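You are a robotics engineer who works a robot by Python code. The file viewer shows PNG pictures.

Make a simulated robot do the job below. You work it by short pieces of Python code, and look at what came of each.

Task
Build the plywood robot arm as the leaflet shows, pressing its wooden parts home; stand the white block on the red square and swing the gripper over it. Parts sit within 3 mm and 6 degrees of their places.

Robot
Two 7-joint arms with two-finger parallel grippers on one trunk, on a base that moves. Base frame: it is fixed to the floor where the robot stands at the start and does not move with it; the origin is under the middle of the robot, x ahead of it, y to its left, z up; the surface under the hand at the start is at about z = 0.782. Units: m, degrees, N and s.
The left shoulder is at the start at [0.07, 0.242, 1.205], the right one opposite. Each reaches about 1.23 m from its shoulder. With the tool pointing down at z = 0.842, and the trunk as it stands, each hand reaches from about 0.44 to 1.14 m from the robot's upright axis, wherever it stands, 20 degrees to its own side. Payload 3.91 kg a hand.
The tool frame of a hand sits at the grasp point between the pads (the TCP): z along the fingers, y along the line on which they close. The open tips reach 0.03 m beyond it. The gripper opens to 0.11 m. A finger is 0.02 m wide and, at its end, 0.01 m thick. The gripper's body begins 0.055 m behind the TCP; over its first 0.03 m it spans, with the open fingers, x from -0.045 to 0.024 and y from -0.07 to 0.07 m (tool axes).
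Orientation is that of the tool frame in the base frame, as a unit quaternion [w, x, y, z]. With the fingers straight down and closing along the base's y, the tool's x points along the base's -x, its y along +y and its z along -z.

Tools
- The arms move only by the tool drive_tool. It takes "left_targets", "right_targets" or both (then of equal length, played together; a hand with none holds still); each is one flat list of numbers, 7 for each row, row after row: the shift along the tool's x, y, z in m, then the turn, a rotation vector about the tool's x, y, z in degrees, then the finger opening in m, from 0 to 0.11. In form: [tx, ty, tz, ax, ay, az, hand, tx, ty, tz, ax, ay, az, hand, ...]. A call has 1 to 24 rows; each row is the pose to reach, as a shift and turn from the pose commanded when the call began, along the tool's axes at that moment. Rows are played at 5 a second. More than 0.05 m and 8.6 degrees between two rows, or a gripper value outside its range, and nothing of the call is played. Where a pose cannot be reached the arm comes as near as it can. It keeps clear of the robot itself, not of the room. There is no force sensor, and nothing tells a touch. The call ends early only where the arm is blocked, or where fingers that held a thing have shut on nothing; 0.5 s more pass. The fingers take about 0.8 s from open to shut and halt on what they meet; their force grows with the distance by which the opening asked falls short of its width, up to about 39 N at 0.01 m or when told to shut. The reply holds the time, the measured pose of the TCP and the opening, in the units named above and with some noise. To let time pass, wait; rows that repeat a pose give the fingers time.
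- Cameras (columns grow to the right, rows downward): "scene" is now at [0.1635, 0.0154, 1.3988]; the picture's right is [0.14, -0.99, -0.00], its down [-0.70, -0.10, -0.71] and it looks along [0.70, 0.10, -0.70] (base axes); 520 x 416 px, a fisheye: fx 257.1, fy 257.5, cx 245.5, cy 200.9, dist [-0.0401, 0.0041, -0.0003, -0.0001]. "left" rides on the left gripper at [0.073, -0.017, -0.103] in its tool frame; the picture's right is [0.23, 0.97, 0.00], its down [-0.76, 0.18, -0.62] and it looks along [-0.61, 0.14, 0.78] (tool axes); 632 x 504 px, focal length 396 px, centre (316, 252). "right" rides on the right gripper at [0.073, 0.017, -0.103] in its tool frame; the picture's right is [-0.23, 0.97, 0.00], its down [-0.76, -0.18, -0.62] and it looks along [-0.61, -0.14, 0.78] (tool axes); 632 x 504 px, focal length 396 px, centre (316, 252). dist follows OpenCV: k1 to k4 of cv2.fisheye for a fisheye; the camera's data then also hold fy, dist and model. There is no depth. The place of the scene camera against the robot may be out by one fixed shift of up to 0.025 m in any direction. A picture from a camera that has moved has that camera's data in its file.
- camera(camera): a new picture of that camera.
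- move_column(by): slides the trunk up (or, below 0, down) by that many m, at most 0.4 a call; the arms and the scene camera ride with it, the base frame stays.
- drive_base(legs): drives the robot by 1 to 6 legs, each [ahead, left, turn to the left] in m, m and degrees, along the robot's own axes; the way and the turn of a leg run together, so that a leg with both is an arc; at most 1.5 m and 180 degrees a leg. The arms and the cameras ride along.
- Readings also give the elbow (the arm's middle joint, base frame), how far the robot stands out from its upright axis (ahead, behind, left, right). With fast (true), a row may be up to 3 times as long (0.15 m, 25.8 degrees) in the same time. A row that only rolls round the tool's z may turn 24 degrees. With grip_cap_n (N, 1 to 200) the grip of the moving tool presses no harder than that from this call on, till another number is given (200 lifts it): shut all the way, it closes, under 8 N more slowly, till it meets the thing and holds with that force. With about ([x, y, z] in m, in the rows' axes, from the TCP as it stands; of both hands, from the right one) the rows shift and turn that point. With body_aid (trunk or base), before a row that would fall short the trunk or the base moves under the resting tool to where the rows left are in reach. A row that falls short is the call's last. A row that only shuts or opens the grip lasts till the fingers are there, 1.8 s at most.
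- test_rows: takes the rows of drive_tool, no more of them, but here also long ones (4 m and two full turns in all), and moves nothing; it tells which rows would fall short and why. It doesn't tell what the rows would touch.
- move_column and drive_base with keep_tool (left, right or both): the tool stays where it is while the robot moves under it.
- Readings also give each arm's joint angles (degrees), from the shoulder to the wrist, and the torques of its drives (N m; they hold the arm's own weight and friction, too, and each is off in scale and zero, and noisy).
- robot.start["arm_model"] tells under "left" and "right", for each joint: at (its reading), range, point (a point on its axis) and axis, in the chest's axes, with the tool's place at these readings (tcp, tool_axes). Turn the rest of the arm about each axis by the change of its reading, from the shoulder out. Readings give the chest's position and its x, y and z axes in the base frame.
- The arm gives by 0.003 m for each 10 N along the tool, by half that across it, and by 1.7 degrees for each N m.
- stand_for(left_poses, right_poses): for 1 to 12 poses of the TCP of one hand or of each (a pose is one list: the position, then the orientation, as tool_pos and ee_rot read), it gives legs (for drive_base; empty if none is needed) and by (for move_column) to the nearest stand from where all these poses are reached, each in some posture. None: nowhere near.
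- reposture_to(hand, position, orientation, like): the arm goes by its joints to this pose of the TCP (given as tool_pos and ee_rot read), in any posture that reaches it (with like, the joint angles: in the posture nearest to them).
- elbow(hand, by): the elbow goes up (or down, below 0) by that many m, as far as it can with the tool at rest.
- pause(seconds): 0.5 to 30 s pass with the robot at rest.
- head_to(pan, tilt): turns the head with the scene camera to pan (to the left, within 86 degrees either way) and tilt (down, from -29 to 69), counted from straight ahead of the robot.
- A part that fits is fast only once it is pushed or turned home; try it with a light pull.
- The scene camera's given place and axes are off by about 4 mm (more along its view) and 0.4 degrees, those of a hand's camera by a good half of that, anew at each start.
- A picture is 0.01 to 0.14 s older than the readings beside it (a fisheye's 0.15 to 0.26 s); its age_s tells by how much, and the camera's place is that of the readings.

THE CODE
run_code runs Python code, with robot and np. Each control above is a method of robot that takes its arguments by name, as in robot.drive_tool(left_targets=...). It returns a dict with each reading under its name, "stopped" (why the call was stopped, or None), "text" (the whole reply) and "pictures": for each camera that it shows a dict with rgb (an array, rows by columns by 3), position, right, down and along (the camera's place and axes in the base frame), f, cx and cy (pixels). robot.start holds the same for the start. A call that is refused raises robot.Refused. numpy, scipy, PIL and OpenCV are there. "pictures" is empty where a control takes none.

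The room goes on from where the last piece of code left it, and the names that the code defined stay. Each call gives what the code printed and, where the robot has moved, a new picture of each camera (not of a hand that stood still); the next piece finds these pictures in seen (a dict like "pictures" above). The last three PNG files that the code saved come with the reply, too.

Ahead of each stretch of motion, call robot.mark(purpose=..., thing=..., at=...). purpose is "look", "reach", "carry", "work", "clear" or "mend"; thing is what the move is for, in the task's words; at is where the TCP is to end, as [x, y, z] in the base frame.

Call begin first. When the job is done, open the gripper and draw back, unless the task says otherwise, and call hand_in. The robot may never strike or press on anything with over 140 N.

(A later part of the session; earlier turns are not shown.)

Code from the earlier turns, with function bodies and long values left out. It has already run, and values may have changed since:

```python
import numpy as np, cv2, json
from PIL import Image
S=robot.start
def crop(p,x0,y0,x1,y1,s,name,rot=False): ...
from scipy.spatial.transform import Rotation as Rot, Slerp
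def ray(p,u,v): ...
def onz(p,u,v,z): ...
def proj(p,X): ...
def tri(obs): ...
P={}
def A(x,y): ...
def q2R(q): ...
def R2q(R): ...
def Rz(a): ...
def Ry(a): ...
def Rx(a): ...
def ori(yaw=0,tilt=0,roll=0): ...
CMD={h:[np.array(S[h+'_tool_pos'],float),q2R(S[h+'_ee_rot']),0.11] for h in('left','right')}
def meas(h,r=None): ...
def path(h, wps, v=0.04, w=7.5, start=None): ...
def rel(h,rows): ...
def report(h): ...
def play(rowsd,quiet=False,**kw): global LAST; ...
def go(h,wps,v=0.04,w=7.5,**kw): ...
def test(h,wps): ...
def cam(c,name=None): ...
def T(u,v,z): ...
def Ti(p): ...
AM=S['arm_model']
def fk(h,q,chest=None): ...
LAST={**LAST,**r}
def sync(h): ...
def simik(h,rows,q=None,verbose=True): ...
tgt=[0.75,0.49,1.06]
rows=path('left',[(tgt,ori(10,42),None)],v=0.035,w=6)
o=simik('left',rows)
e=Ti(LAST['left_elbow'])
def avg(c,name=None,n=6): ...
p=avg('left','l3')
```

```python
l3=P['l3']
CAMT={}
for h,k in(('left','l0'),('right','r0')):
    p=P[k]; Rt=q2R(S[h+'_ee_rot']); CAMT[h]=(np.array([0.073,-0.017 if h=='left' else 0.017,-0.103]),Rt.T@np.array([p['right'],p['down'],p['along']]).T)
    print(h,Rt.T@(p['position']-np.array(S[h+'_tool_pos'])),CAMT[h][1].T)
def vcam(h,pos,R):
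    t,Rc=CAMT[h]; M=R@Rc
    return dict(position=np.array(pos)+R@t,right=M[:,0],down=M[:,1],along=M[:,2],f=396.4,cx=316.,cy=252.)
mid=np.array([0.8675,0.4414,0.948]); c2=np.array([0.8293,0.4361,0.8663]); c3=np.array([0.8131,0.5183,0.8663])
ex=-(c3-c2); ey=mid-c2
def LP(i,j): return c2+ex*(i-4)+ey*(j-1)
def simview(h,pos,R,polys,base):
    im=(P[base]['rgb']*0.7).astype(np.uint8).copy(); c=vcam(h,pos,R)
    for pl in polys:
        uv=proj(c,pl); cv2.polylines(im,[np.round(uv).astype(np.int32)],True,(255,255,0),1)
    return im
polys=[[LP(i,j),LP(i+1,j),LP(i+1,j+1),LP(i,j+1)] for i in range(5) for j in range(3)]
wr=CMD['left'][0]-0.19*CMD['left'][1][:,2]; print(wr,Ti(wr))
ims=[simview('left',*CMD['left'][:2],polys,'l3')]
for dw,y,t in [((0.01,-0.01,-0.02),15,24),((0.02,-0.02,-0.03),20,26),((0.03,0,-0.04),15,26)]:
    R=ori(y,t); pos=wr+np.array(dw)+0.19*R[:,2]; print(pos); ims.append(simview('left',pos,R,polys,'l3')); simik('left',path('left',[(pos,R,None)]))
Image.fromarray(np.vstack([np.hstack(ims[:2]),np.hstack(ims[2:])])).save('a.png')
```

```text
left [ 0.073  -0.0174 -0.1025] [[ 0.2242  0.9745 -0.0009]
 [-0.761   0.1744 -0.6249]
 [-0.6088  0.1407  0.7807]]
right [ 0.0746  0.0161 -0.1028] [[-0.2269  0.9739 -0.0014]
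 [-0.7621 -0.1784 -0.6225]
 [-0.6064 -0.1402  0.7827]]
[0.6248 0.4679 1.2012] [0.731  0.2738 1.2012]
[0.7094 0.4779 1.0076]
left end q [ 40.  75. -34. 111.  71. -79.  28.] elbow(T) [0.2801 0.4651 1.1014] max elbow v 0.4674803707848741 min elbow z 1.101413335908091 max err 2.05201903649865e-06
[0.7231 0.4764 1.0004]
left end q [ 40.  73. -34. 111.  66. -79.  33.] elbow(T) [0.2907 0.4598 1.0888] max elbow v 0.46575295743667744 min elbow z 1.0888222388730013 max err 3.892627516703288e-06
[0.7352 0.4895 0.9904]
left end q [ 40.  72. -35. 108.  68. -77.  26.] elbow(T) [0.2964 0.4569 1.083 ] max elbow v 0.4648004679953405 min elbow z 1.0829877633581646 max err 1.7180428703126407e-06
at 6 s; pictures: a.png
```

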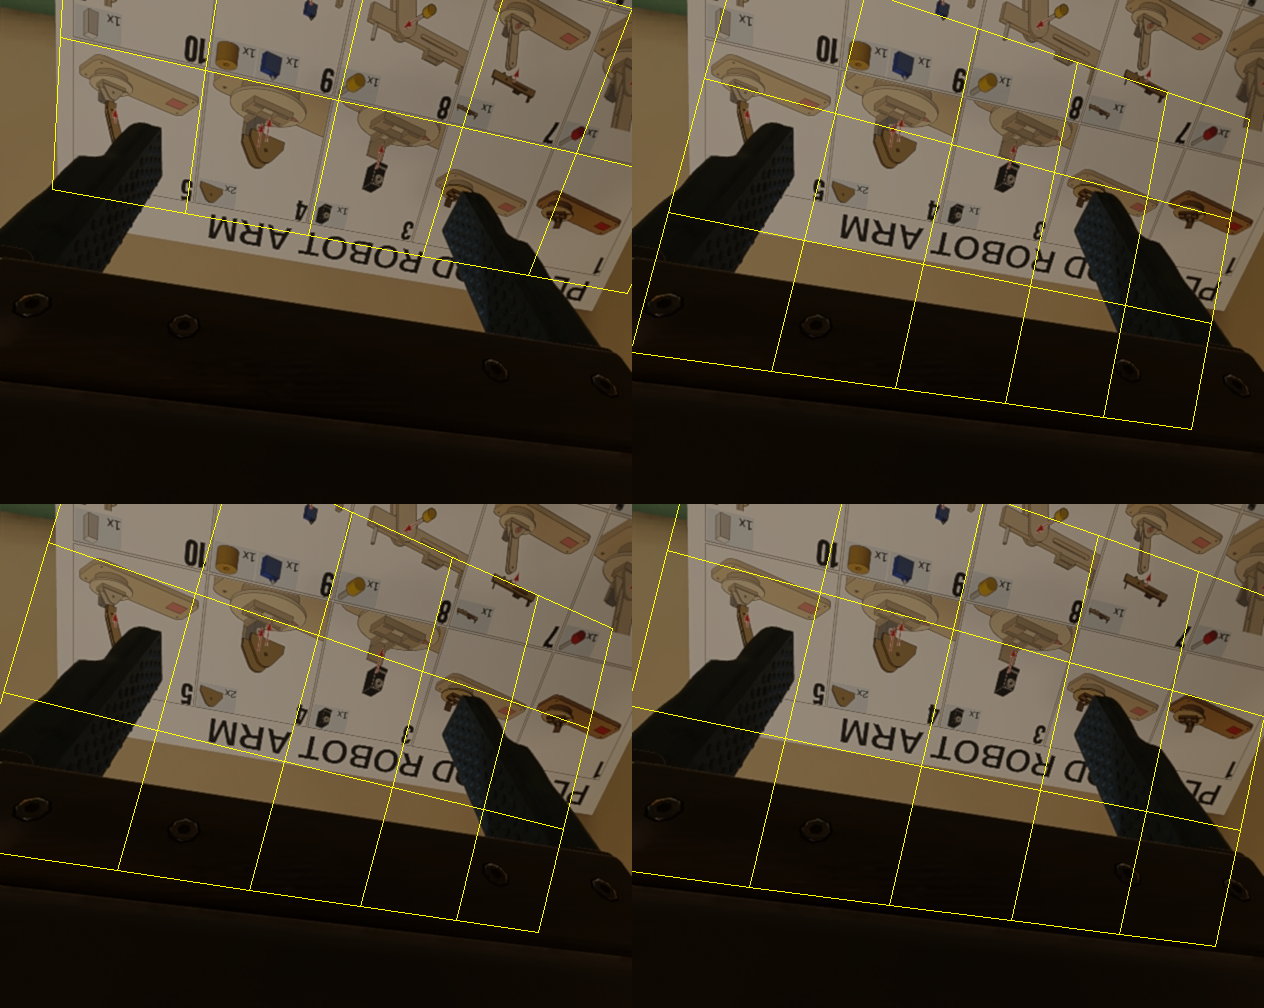

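```python
Ra=ori(12,37); pa=wr+np.array([0.012,-0.004,-0.012])+0.19*Ra[:,2]
Rb=ori(19,26); pb=wr+np.array([0.035,-0.005,-0.04])+0.19*Rb[:,2]
robot.mark(purpose='look',thing='leaflet',at=list(pb))
go('left',[(pa,Ra,0.04)],w=2); print(Ti(LAST['left_elbow']))
p=avg('left','l4'); crop(p,0,0,632,360,2.5,'a.png',True)
go('left',[(pb,Rb,0.04)],w=5); print(Ti(LAST['left_elbow']))
p=avg('left','l5'); crop(p,0,0,632,360,2.5,'b.png',True)
```

```text
left pos [0.7473 0.4858 1.0388] err mm [-1.3 -1.9  1.3] rot err [-0.04 -0.06  0.09] grip 0.0405 
   q [39.2, 74.6, -31.8, 110.7, 65.9, -67.8, 25.7] tau [36.72, 39.13, 19.66, 2.69, -0.14, 0.83, 0.1] t 7.4
[0.2837 0.4631 1.1004]
left pos [0.7373 0.4867 0.992 ] err mm [-1.2 -3.3  1.6] rot err [-0.23  0.06 -0.14] grip 0.0405 
   q [40.3, 71.8, -34.5, 108.3, 65.7, -78.2, 30.7] tau [39.38, 37.84, 20.66, 3.78, -0.26, 0.47, 0.31] t 9.1
[0.3005 0.4545 1.084 ]
at 9 s; pictures: scene, left, a.png, b.png
```

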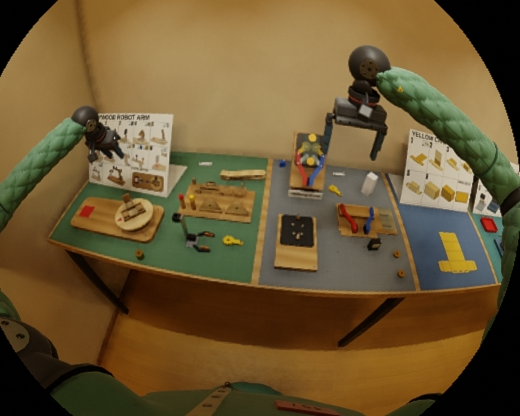

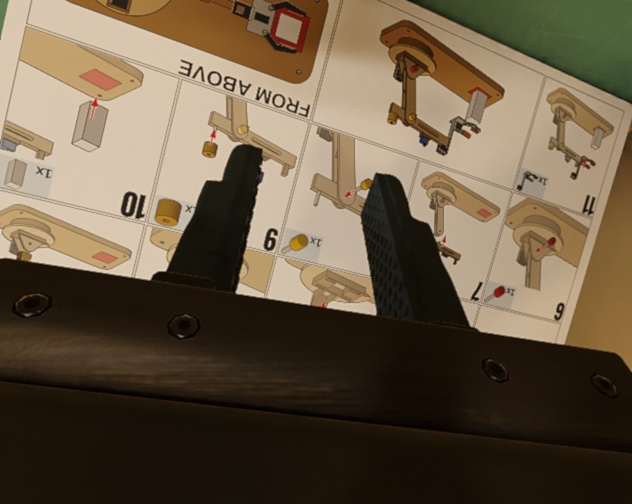

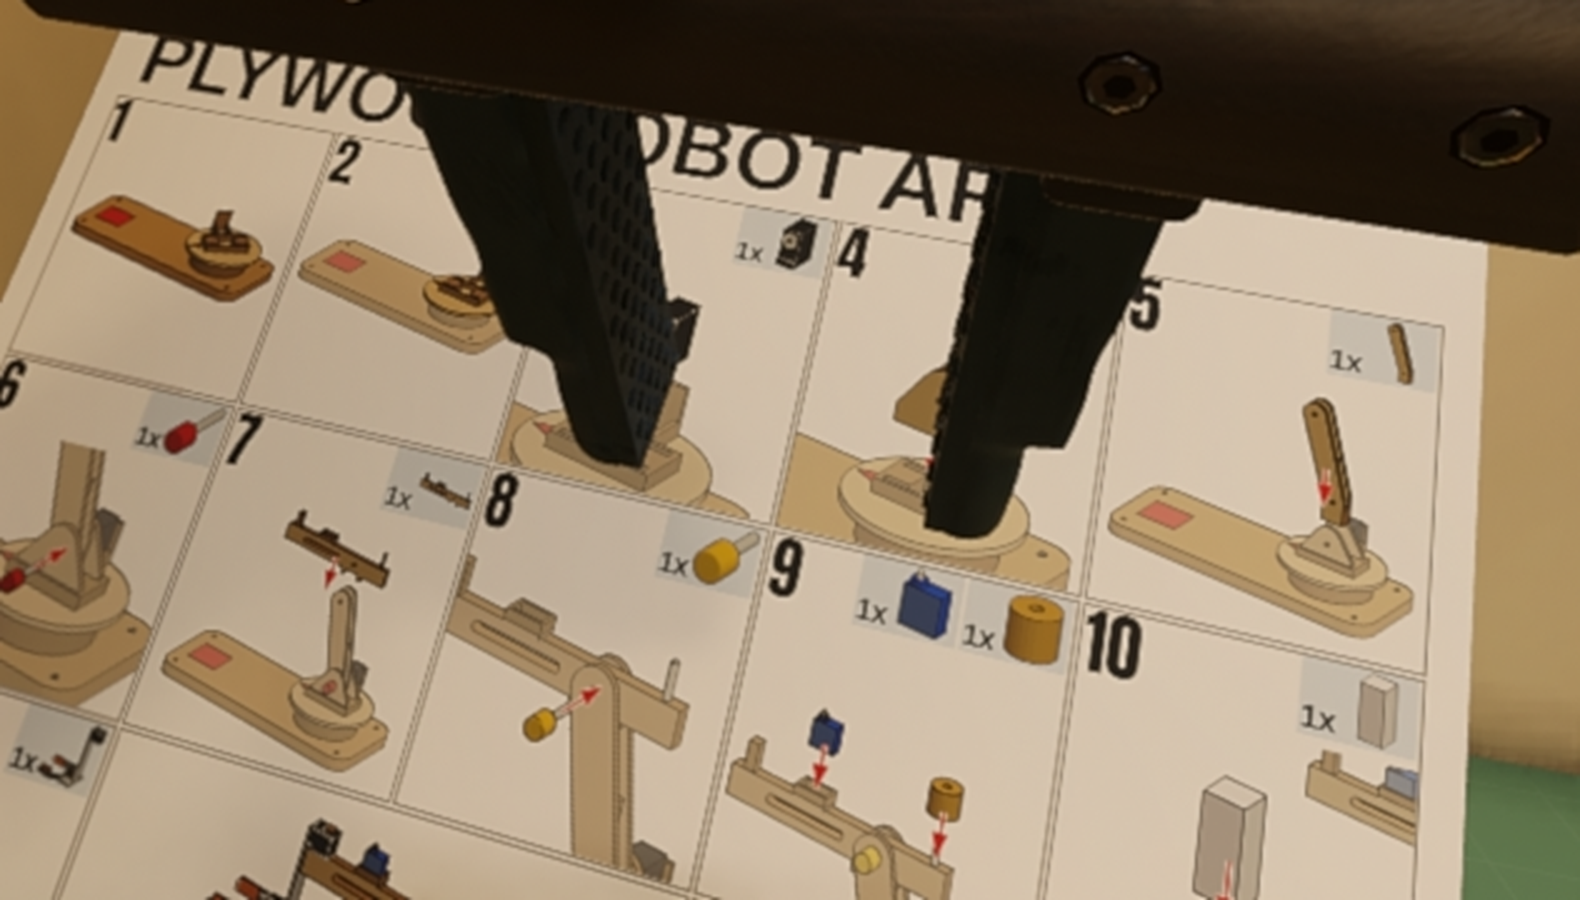

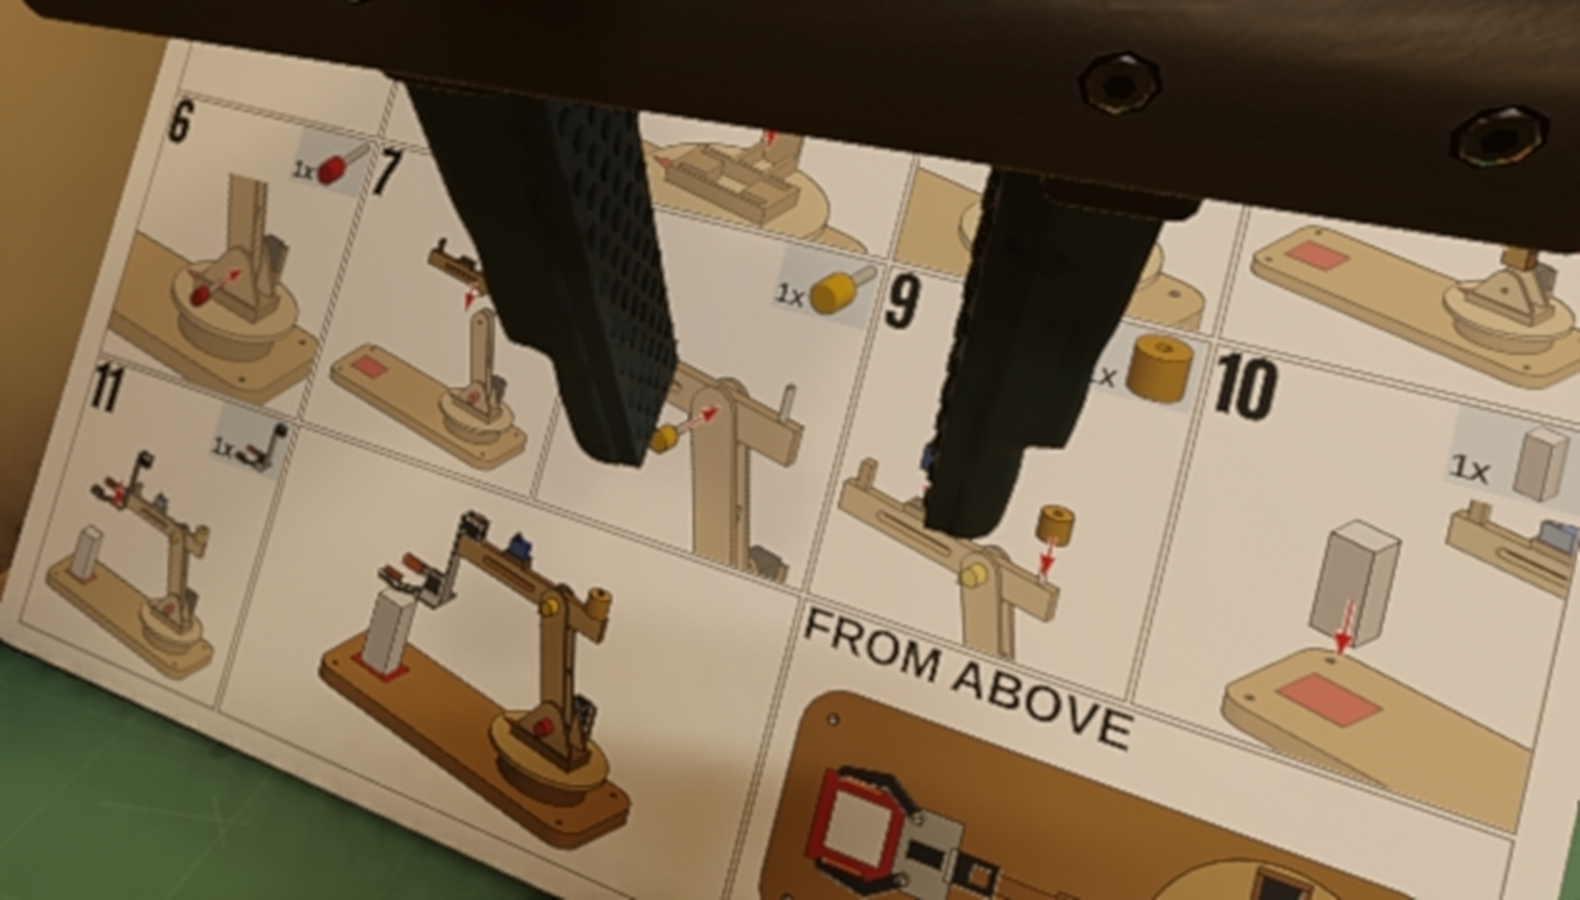

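```python
# leaflet grid coordinates (i across, j up) -> pixel homographies
def B(x,y): return (632-x/2.5-0.5,360-y/2.5-0.5)
gr={'l4':[((0,3),B(120,97)),((5,3),B(1444,326)),((5,2),B(1424,676)),((1,2),B(237,405)),((4,2),B(1081,598)),((1,1),B(120,722)),((3,1),B(692,890)),((2,2),B(492,465))],
    'l5':[((0,2),B(179,92)),((0,0),B(21,622)),((1,0),B(218,709)),((4,1),B(1128,703)),((5,1),B(1513,838)),((4,2),B(1212,340)),((3,1),B(804,596)),((1,1),B(300,423))],
    'l0':[((4,1),(385,154)),((3,1),(506,155)),((4,2),(391,278)),((5,2),(254,275)),((5,1),(263,148)),((5,0),(272,50)),((3,0),(487,59))]}
H={k:cv2.findHomography(np.array([a for a,b in v],float),np.array([b for a,b in v],float))[0] for k,v in gr.items()}
def panel(k,i0,j0,i1,j1,s):
    w=int((i1-i0)*s);h=int((j1-j0)*s*1.08)
    M=np.array([[1/s,0,i0],[0,-1/(s*1.08),j1],[0,0,1]])
    return cv2.warpPerspective(P[k]['rgb'],H[k]@M,(w,h),flags=cv2.INTER_CUBIC|cv2.WARP_INVERSE_MAP)
Image.fromarray(panel('l5',1,0,3,1,750)).save('a.png')
Image.fromarray(np.hstack([panel('l4',4,2,5,3,750),panel('l4',1,1,2,2,750)])).save('b.png')
Image.fromarray(panel('l0',3,0,5,1,750)).save('c.png')
```

```text
at 9 s; pictures: a.png, b.png, c.png
```

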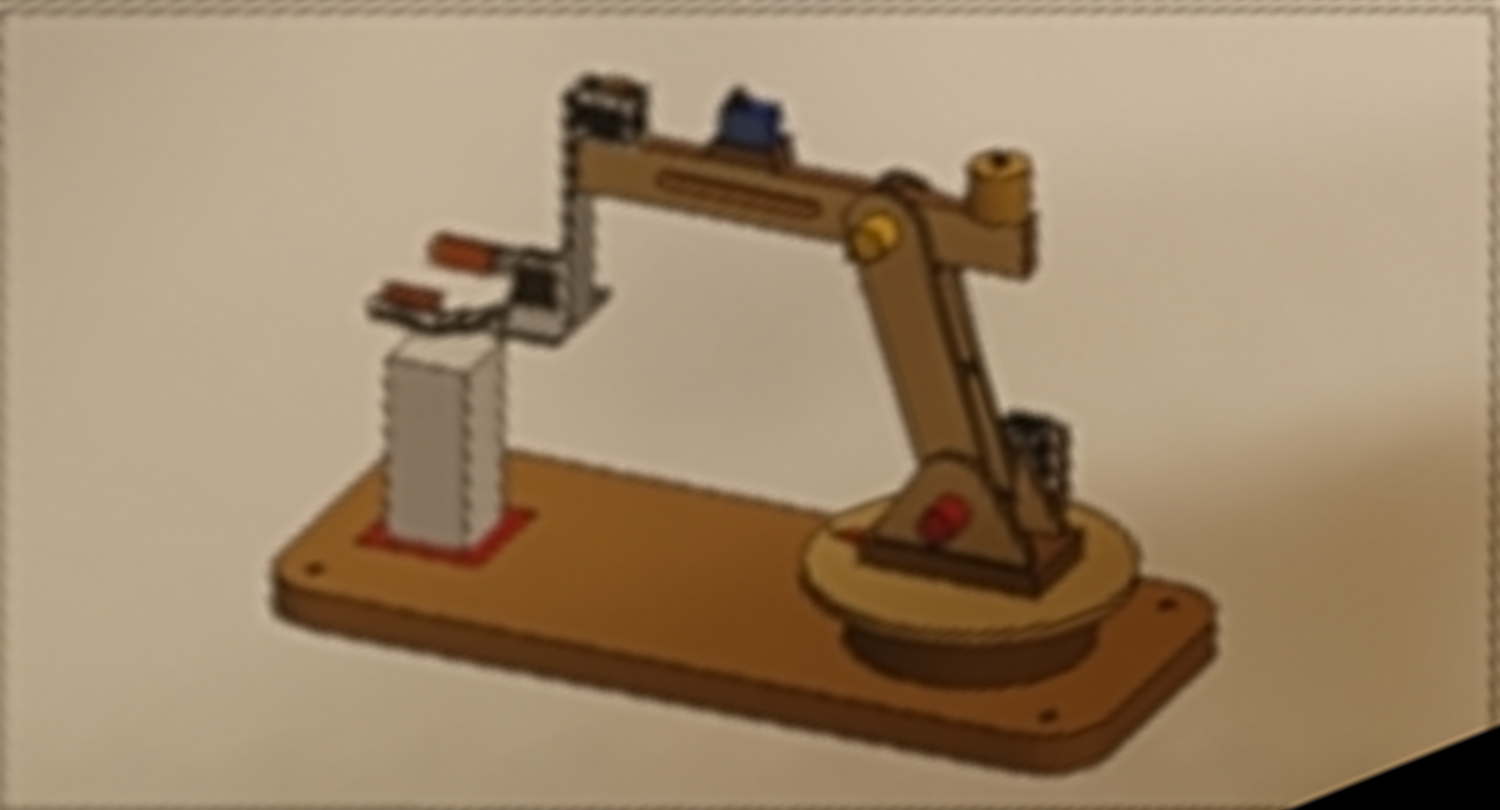

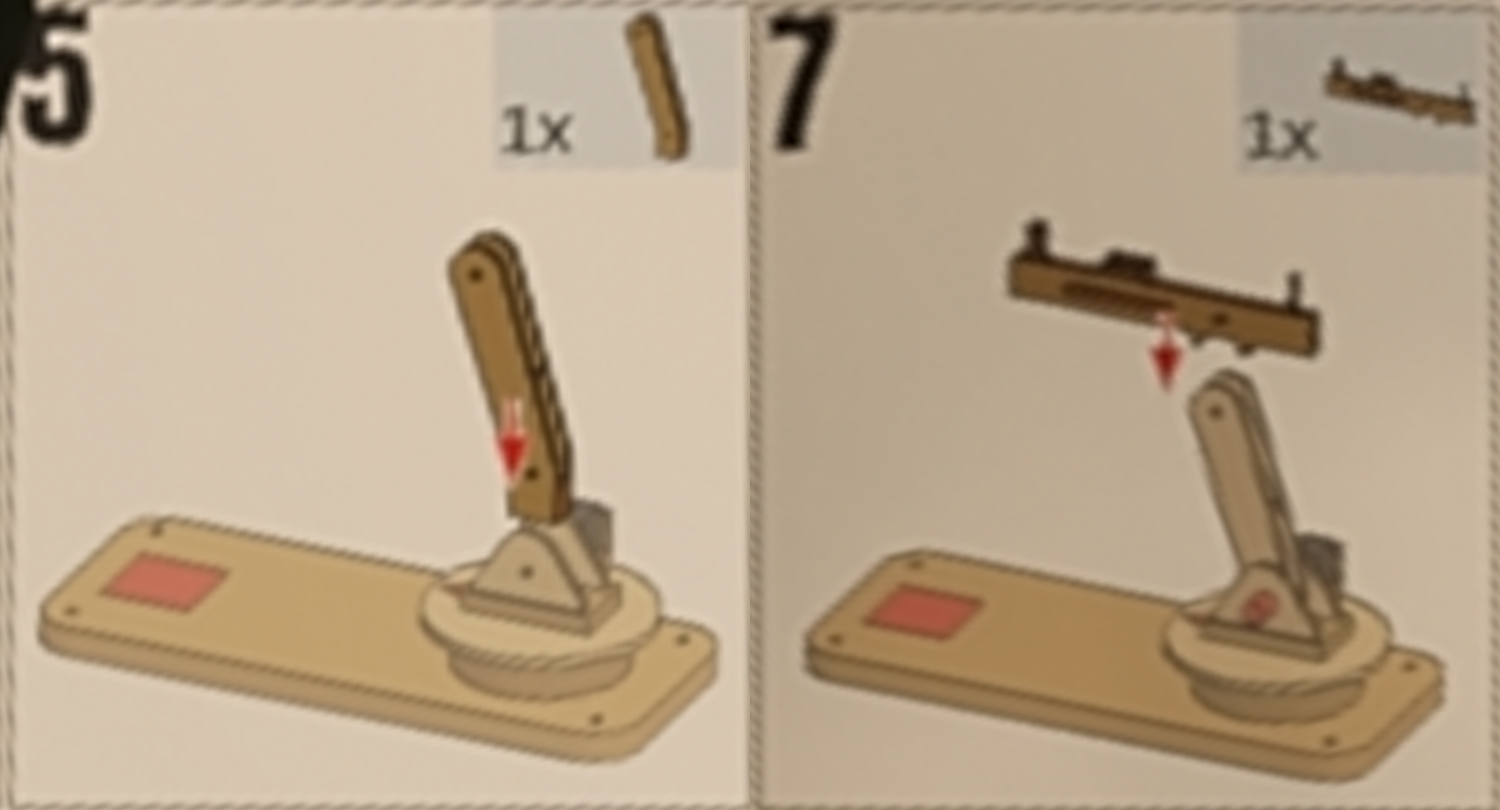

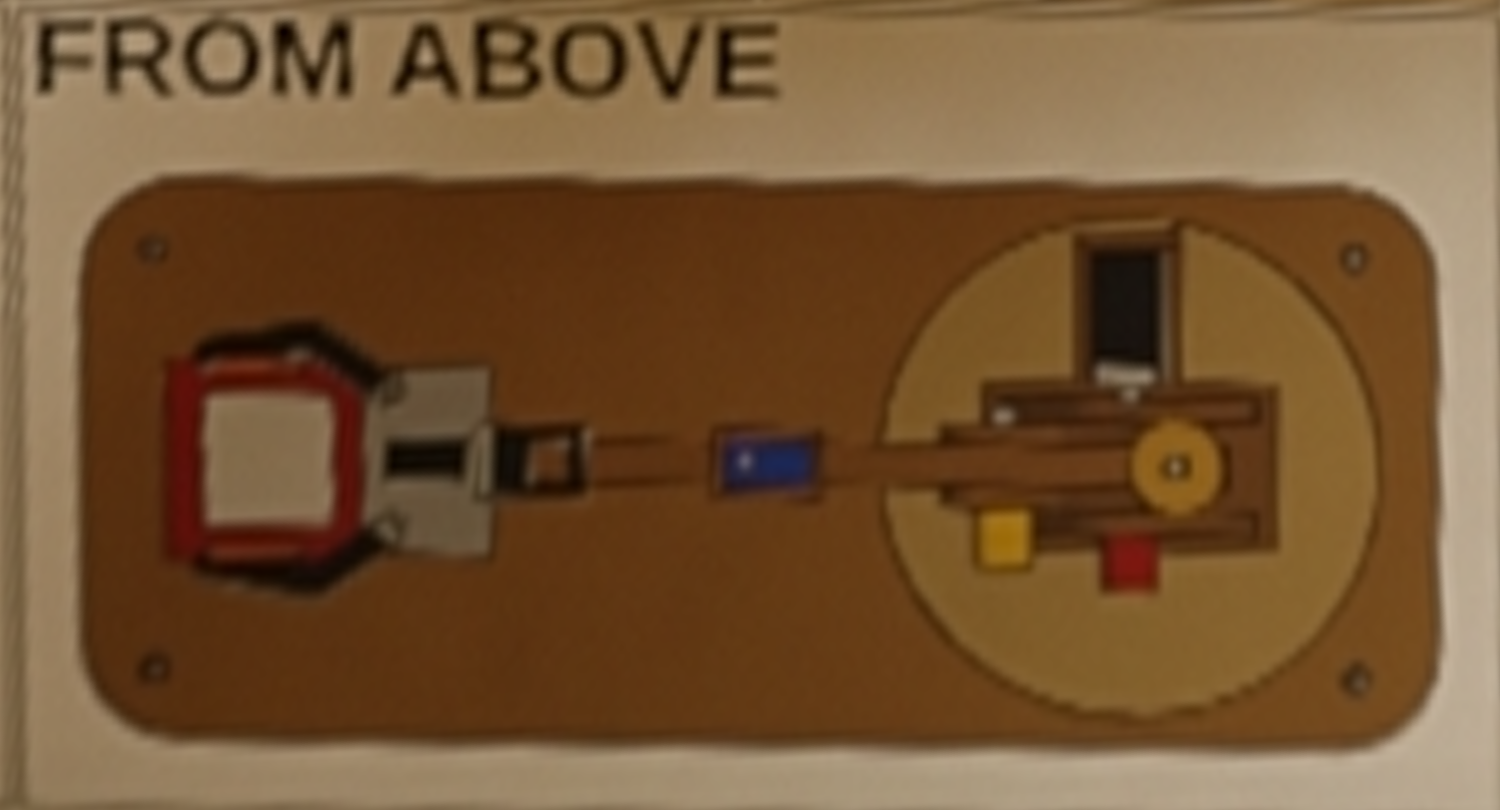

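```python
gr['l3']=[((0,3),B(81,210)),((2,3),B(550,295)),((4,3),B(1095,392)),((4,2),B(1061,725)),((1,2),B(196,530)),((5,2),B(1396,803)),((2,2),B(457,592))]
H={k:cv2.findHomography(np.array([a for a,b in v],float),np.array([b for a,b in v],float))[0] for k,v in gr.items()}
Image.fromarray(np.hstack([panel('l3',2,2,3,3,750),panel('l3',3,2,4,3,750)])).save('a.png')
Image.fromarray(np.hstack([panel('l5',0,1,1,2,750),panel('l4',2,1,3,2,750)])).save('b.png')
Image.fromarray(np.hstack([panel('l4',3,1,4,2,750),panel('l5',0,0,1,1,750)])).save('c.png')
```

```text
at 9 s; pictures: a.png, b.png, c.png
```

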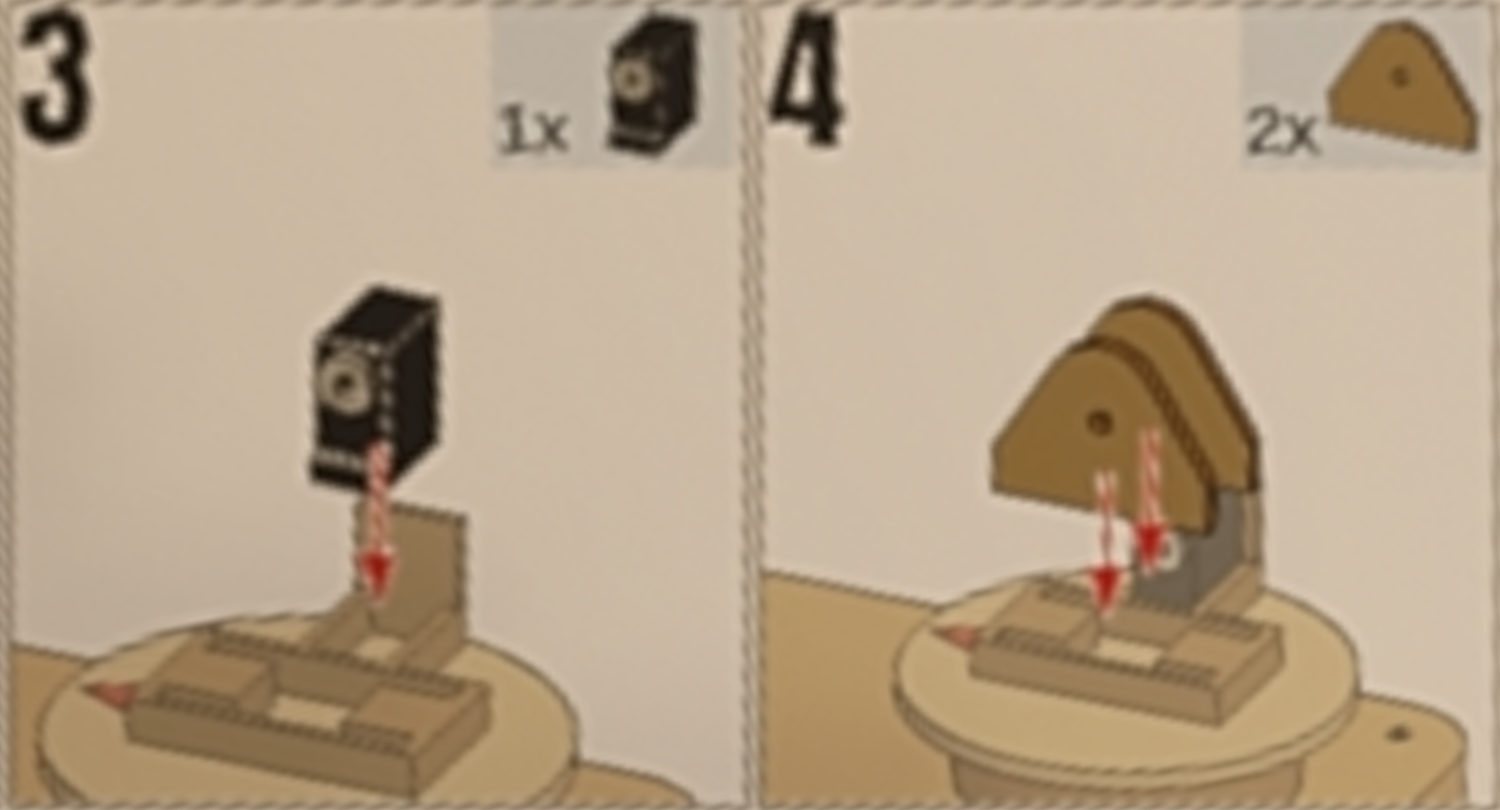

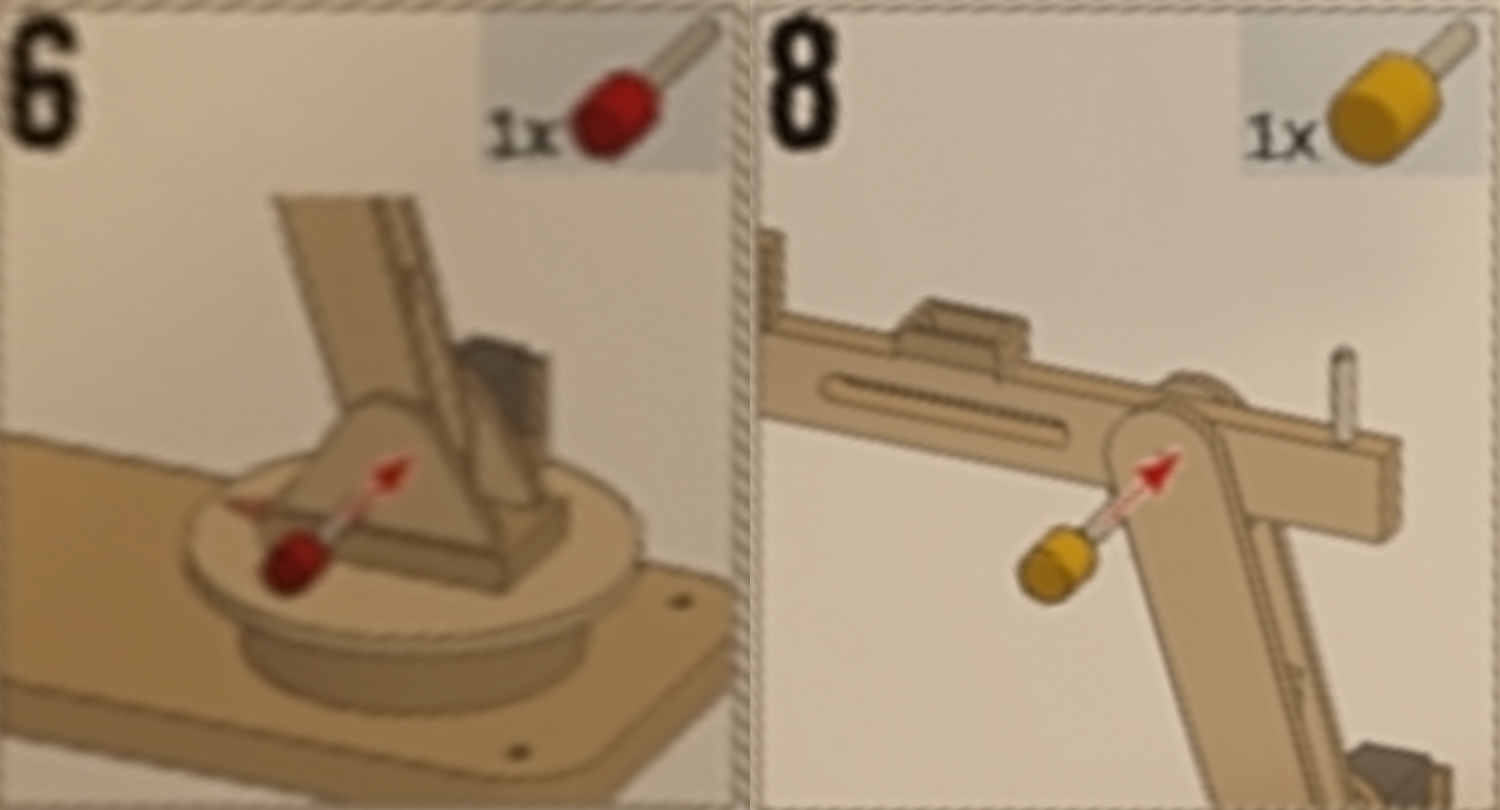

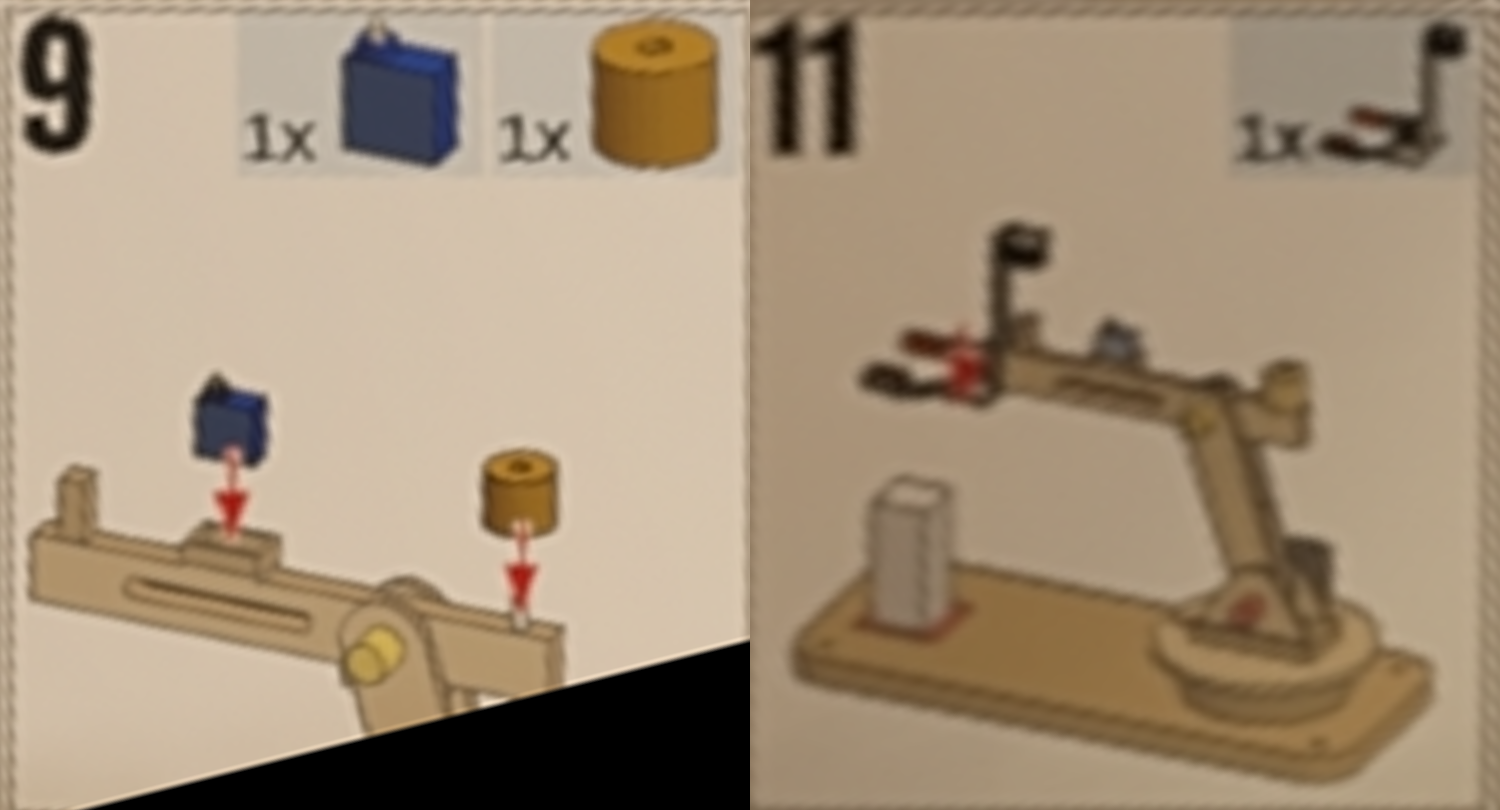

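```python
from scipy.optimize import least_squares
from scipy import ndimage as ndi
import time
for k in P: P[k]['cam']={'l':'left','r':'right','s':'scene'}[k[0]]
gr['l2']=[((4,1),(442,166)),((3,1),(542,198)),((4,2),(437,287)),((5,1),(333,128)),((5,0),(350,29)),((3,0),(538,102))]
H={k:cv2.findHomography(np.array([a for a,b in v],float),np.array([b for a,b in v],float))[0] for k,v in gr.items()}
def gray(p): return cv2.cvtColor(np.asarray(p['rgb'],np.uint8),cv2.COLOR_RGB2GRAY).astype(np.float32)
s=130; M=np.array([[1/s,0,-0.1],[0,-1/s,3.4],[0,0,1]])
W={k:cv2.warpPerspective(gray(P[k]),H[k]@M,(int(5.2*s),int(3.5*s)),flags=cv2.INTER_CUBIC|cv2.WARP_INVERSE_MAP) for k in H}
def subpeak(c):
    y,x=np.unravel_index(np.argmax(c),c.shape)
    if y in(0,c.shape[0]-1) or x in(0,c.shape[1]-1): return None
    dx=0.5*(c[y,x-1]-c[y,x+1])/(c[y,x-1]-2*c[y,x]+c[y,x+1]); dy=0.5*(c[y-1,x]-c[y+1,x])/(c[y-1,x]-2*c[y,x]+c[y+1,x])
    return x+dx,y+dy,c[y,x]
tracks=[]
for ref in('l4','l0','l5'):
    pts=cv2.goodFeaturesToTrack(cv2.GaussianBlur(W[ref],(0,0),1),120,0.03,14,blockSize=7).reshape(-1,2).astype(int)
    for x,y in pts:
        if min(x,y)<20 or x>W[ref].shape[1]-21 or y>W[ref].shape[0]-21: continue
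        t=W[ref][y-9:y+10,x-9:x+10]
        if t.min()<=3: continue
        ob=[]
        for k in W:
            r=subpeak(cv2.matchTemplate(W[k][y-16:y+17,x-16:x+17],t,cv2.TM_CCOEFF_NORMED))
            if r and r[2]>0.93:
                q=H[k]@M@np.array([x+r[0]-7,y+r[1]-7,1]); ob.append((k,q[0]/q[2],q[1]/q[2]))
        if len(ob)>=3: tracks.append(ob)
print(len(tracks))
CAL={'left':np.zeros(7),'right':np.zeros(7),'scene':np.zeros(7)}
def fix(p,c=None,d=None):
    c=CAL[p['cam']] if c is None else c
    Rm=np.array([p['right'],p['down'],p['along']]).T; U,_,Vt=np.linalg.svd(Rm); Rm=U@Vt
    pos=np.array(p['position'])+Rm@c[:3]/1000; Rm=Rm@Rot.from_rotvec(np.radians(c[3:6])).as_matrix()
    d=p.get('delta') if d is None else d
    if d is not None: pos=pos+d[:3]/1000; Rm=Rot.from_rotvec(np.radians(d[3:6])).as_matrix()@Rm
    q=dict(p); q.update(position=pos,right=Rm[:,0],down=Rm[:,1],along=Rm[:,2],f=p['f']*(1+c[6]/100)); return q
def trires(tracks,C):
    ks=list(C); idx=np.array([i for i,t in enumerate(tracks) for o in t]); ki=np.array([ks.index(o[0]) for t in tracks for o in t]); uv=np.array([o[1:] for t in tracks for o in t],float)
    O=np.array([C[k]['position'] for k in ks])[ki]; Rm=np.array([[C[k]['right'],C[k]['down'],C[k]['along']] for k in ks])[ki]; f=np.array([C[k]['f'] for k in ks])[ki]
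    d=np.c_[(uv-[316,252])/f[:,None],np.ones(len(uv))]; d=np.einsum('ni,nij->nj',d,Rm); d/=np.linalg.norm(d,axis=1)[:,None]
    Mx=np.eye(3)-d[:,:,None]*d[:,None,:]; A_=np.zeros((len(tracks),3,3)); b=np.zeros((len(tracks),3))
    np.add.at(A_,idx,Mx); np.add.at(b,idx,np.einsum('nij,nj->ni',Mx,O)); X=np.linalg.solve(A_,b[...,None])[...,0]
    c=np.einsum('nij,nj->ni',Rm,X[idx]-O); return c[:,:2]/c[:,2:]*f[:,None]+[316,252]-uv,X,idx
ks=list(W)
def f1(c,sf=0.01): return np.r_[trires(tracks,{k:fix(P[k],c) for k in ks})[0].ravel()/0.2,c[:3]/2.5,c[3:6]/0.25,c[6]/sf]
print('rms0',np.std(f1(np.zeros(7)))*0.2)
for sf in(0.01,2):
    r=least_squares(f1,np.zeros(7),loss='soft_l1',args=(sf,)); print(r.x,'rms',np.std(r.fun)*0.2,np.median(abs(r.fun))*0.2,np.sqrt(np.diag(np.linalg.inv(r.jac.T@r.jac))))
def f2(x): return np.r_[trires(tracks,{k:fix(P[k],x[:7],x[7+6*i:13+6*i]) for i,k in enumerate(ks)})[0].ravel()/0.2,x[:3]/2.5,x[3:6]/0.25,x[6]/1,(x[7:].reshape(-1,6)/[.5,.5,.5,.1,.1,.1]).ravel()]
r=least_squares(f2,np.zeros(7+6*len(ks)),loss='soft_l1'); print(ks,r.x[:7],'\n',r.x[7:].reshape(-1,6),'rms',np.std(r.fun)*0.2,np.median(abs(r.fun))*0.2)
leaftracks=tracks
```

```text
122
rms0 0.9328836755647928
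[-1.4886 -7.1337  2.0344 -0.9041 -0.1483  1.0558  0.0012] rms 0.6512316398782011 0.2844256125681568 [0.2013 0.2648 0.1825 0.0679 0.0311 0.036  0.0101]
[-1.9891 -7.2198 -1.8175 -0.9625 -0.0036  1.0291  1.5436] rms 0.6469901992120636 0.2784160510693159 [0.2377 0.2646 0.9907 0.0706 0.047  0.0378 0.3818]
['l4', 'l5', 'l0', 'l3', 'l2'] [-1.0764  1.4761  1.2334  0.0305  0.0396  0.1865 -0.0407] 
 [[ 0.962   0.9949  0.0671 -0.0569 -0.0281 -0.0808]
 [-0.4955 -0.3297 -0.7652 -0.0206  0.0232 -0.0173]
 [-0.1679 -0.0608 -0.4228  0.0464  0.0151  0.0525]
 [-0.2291 -0.5962  0.3366  0.037  -0.0459  0.0497]
 [ 0.3304  0.3241  0.6472  0.0177  0.0379 -0.0554]] rms 0.07097767264448378 0.034328214940543944
at 9 s; pictures: none, as the robot has not moved
```

```python
CAL['left']=r.x[:7].copy(); CAL['left'][6]=0
for i,k in enumerate(ks): P[k]['delta']=r.x[7+6*i:13+6*i]
from PIL import ImageDraw
def zoom(p,x0,y0,x1,y1,s,name=None,segs=None,pts=None,gamma=1.0,tick=10,C=None):
    if isinstance(p,str): p=P[p]
    a=np.asarray(p['rgb'],np.float32)
    Mx=np.array([[1/s,0,x0],[0,1/s,y0]]); w=int((x1-x0)*s);h=int((y1-y0)*s)
    im=cv2.warpAffine(a,Mx,(w,h),flags=cv2.INTER_CUBIC|cv2.WARP_INVERSE_MAP)
    im=(255*(np.clip(im,0,255)/255)**gamma).astype(np.uint8)
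    if segs is not None or pts is not None: C=C or fix(p)
    for sg in segs or []:
        col=sg[2] if len(sg)>2 else (0,255,255)
        uv=(proj(C,np.array(sg[:2],float))-[x0,y0])*s
        if np.abs(uv).max()<1e5: cv2.line(im,tuple(int(v) for v in np.round(uv[0]*16)),tuple(int(v) for v in np.round(uv[1]*16)),col,1,cv2.LINE_AA,4)
    for X in ([] if pts is None else pts):
        uv=(proj(C,X)[0]-[x0,y0])*s; cv2.drawMarker(im,tuple(int(v) for v in np.round(uv)),(255,0,255),cv2.MARKER_CROSS,12,1)
    for x in range(int(np.ceil(x0/tick))*tick,int(x1),tick):
        X=int(round((x-x0)*s)); cv2.line(im,(X,0),(X,8),(255,255,255),1)
        if (x//tick)%2==0: cv2.putText(im,str(x),(X-12,22),0,0.42,(255,255,255),1,cv2.LINE_AA)
    for y in range(int(np.ceil(y0/tick))*tick,int(y1),tick):
        Y=int(round((y-y0)*s)); cv2.line(im,(0,Y),(8,Y),(255,255,255),1)
        if (y//tick)%2==0: cv2.putText(im,str(y),(10,Y+4),0,0.42,(255,255,255),1,cv2.LINE_AA)
    if name: Image.fromarray(im).save(name)
    return im
def save(ims,name,v=False):
    if v:
        w=max(i.shape[1] for i in ims); im=np.vstack([np.pad(i,((0,0),(0,w-i.shape[1]),(0,0))) for i in ims])
    else:
        h=max(i.shape[0] for i in ims); im=np.hstack([np.pad(i,((0,h-i.shape[0]),(0,0),(0,0))) for i in ims])
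    Image.fromarray(im).save(name)
avg('scene','s3',10); avg('right','r3',8)
zoom('s3',60,150,300,270,6,'a.png')
zoom('r3',20,0,260,160,6,'b.png',gamma=0.7);
zoom('r3',450,0,632,300,4,'c.png',gamma=0.8);
```

```text
at 9 s; pictures: a.png, b.png, c.png
```

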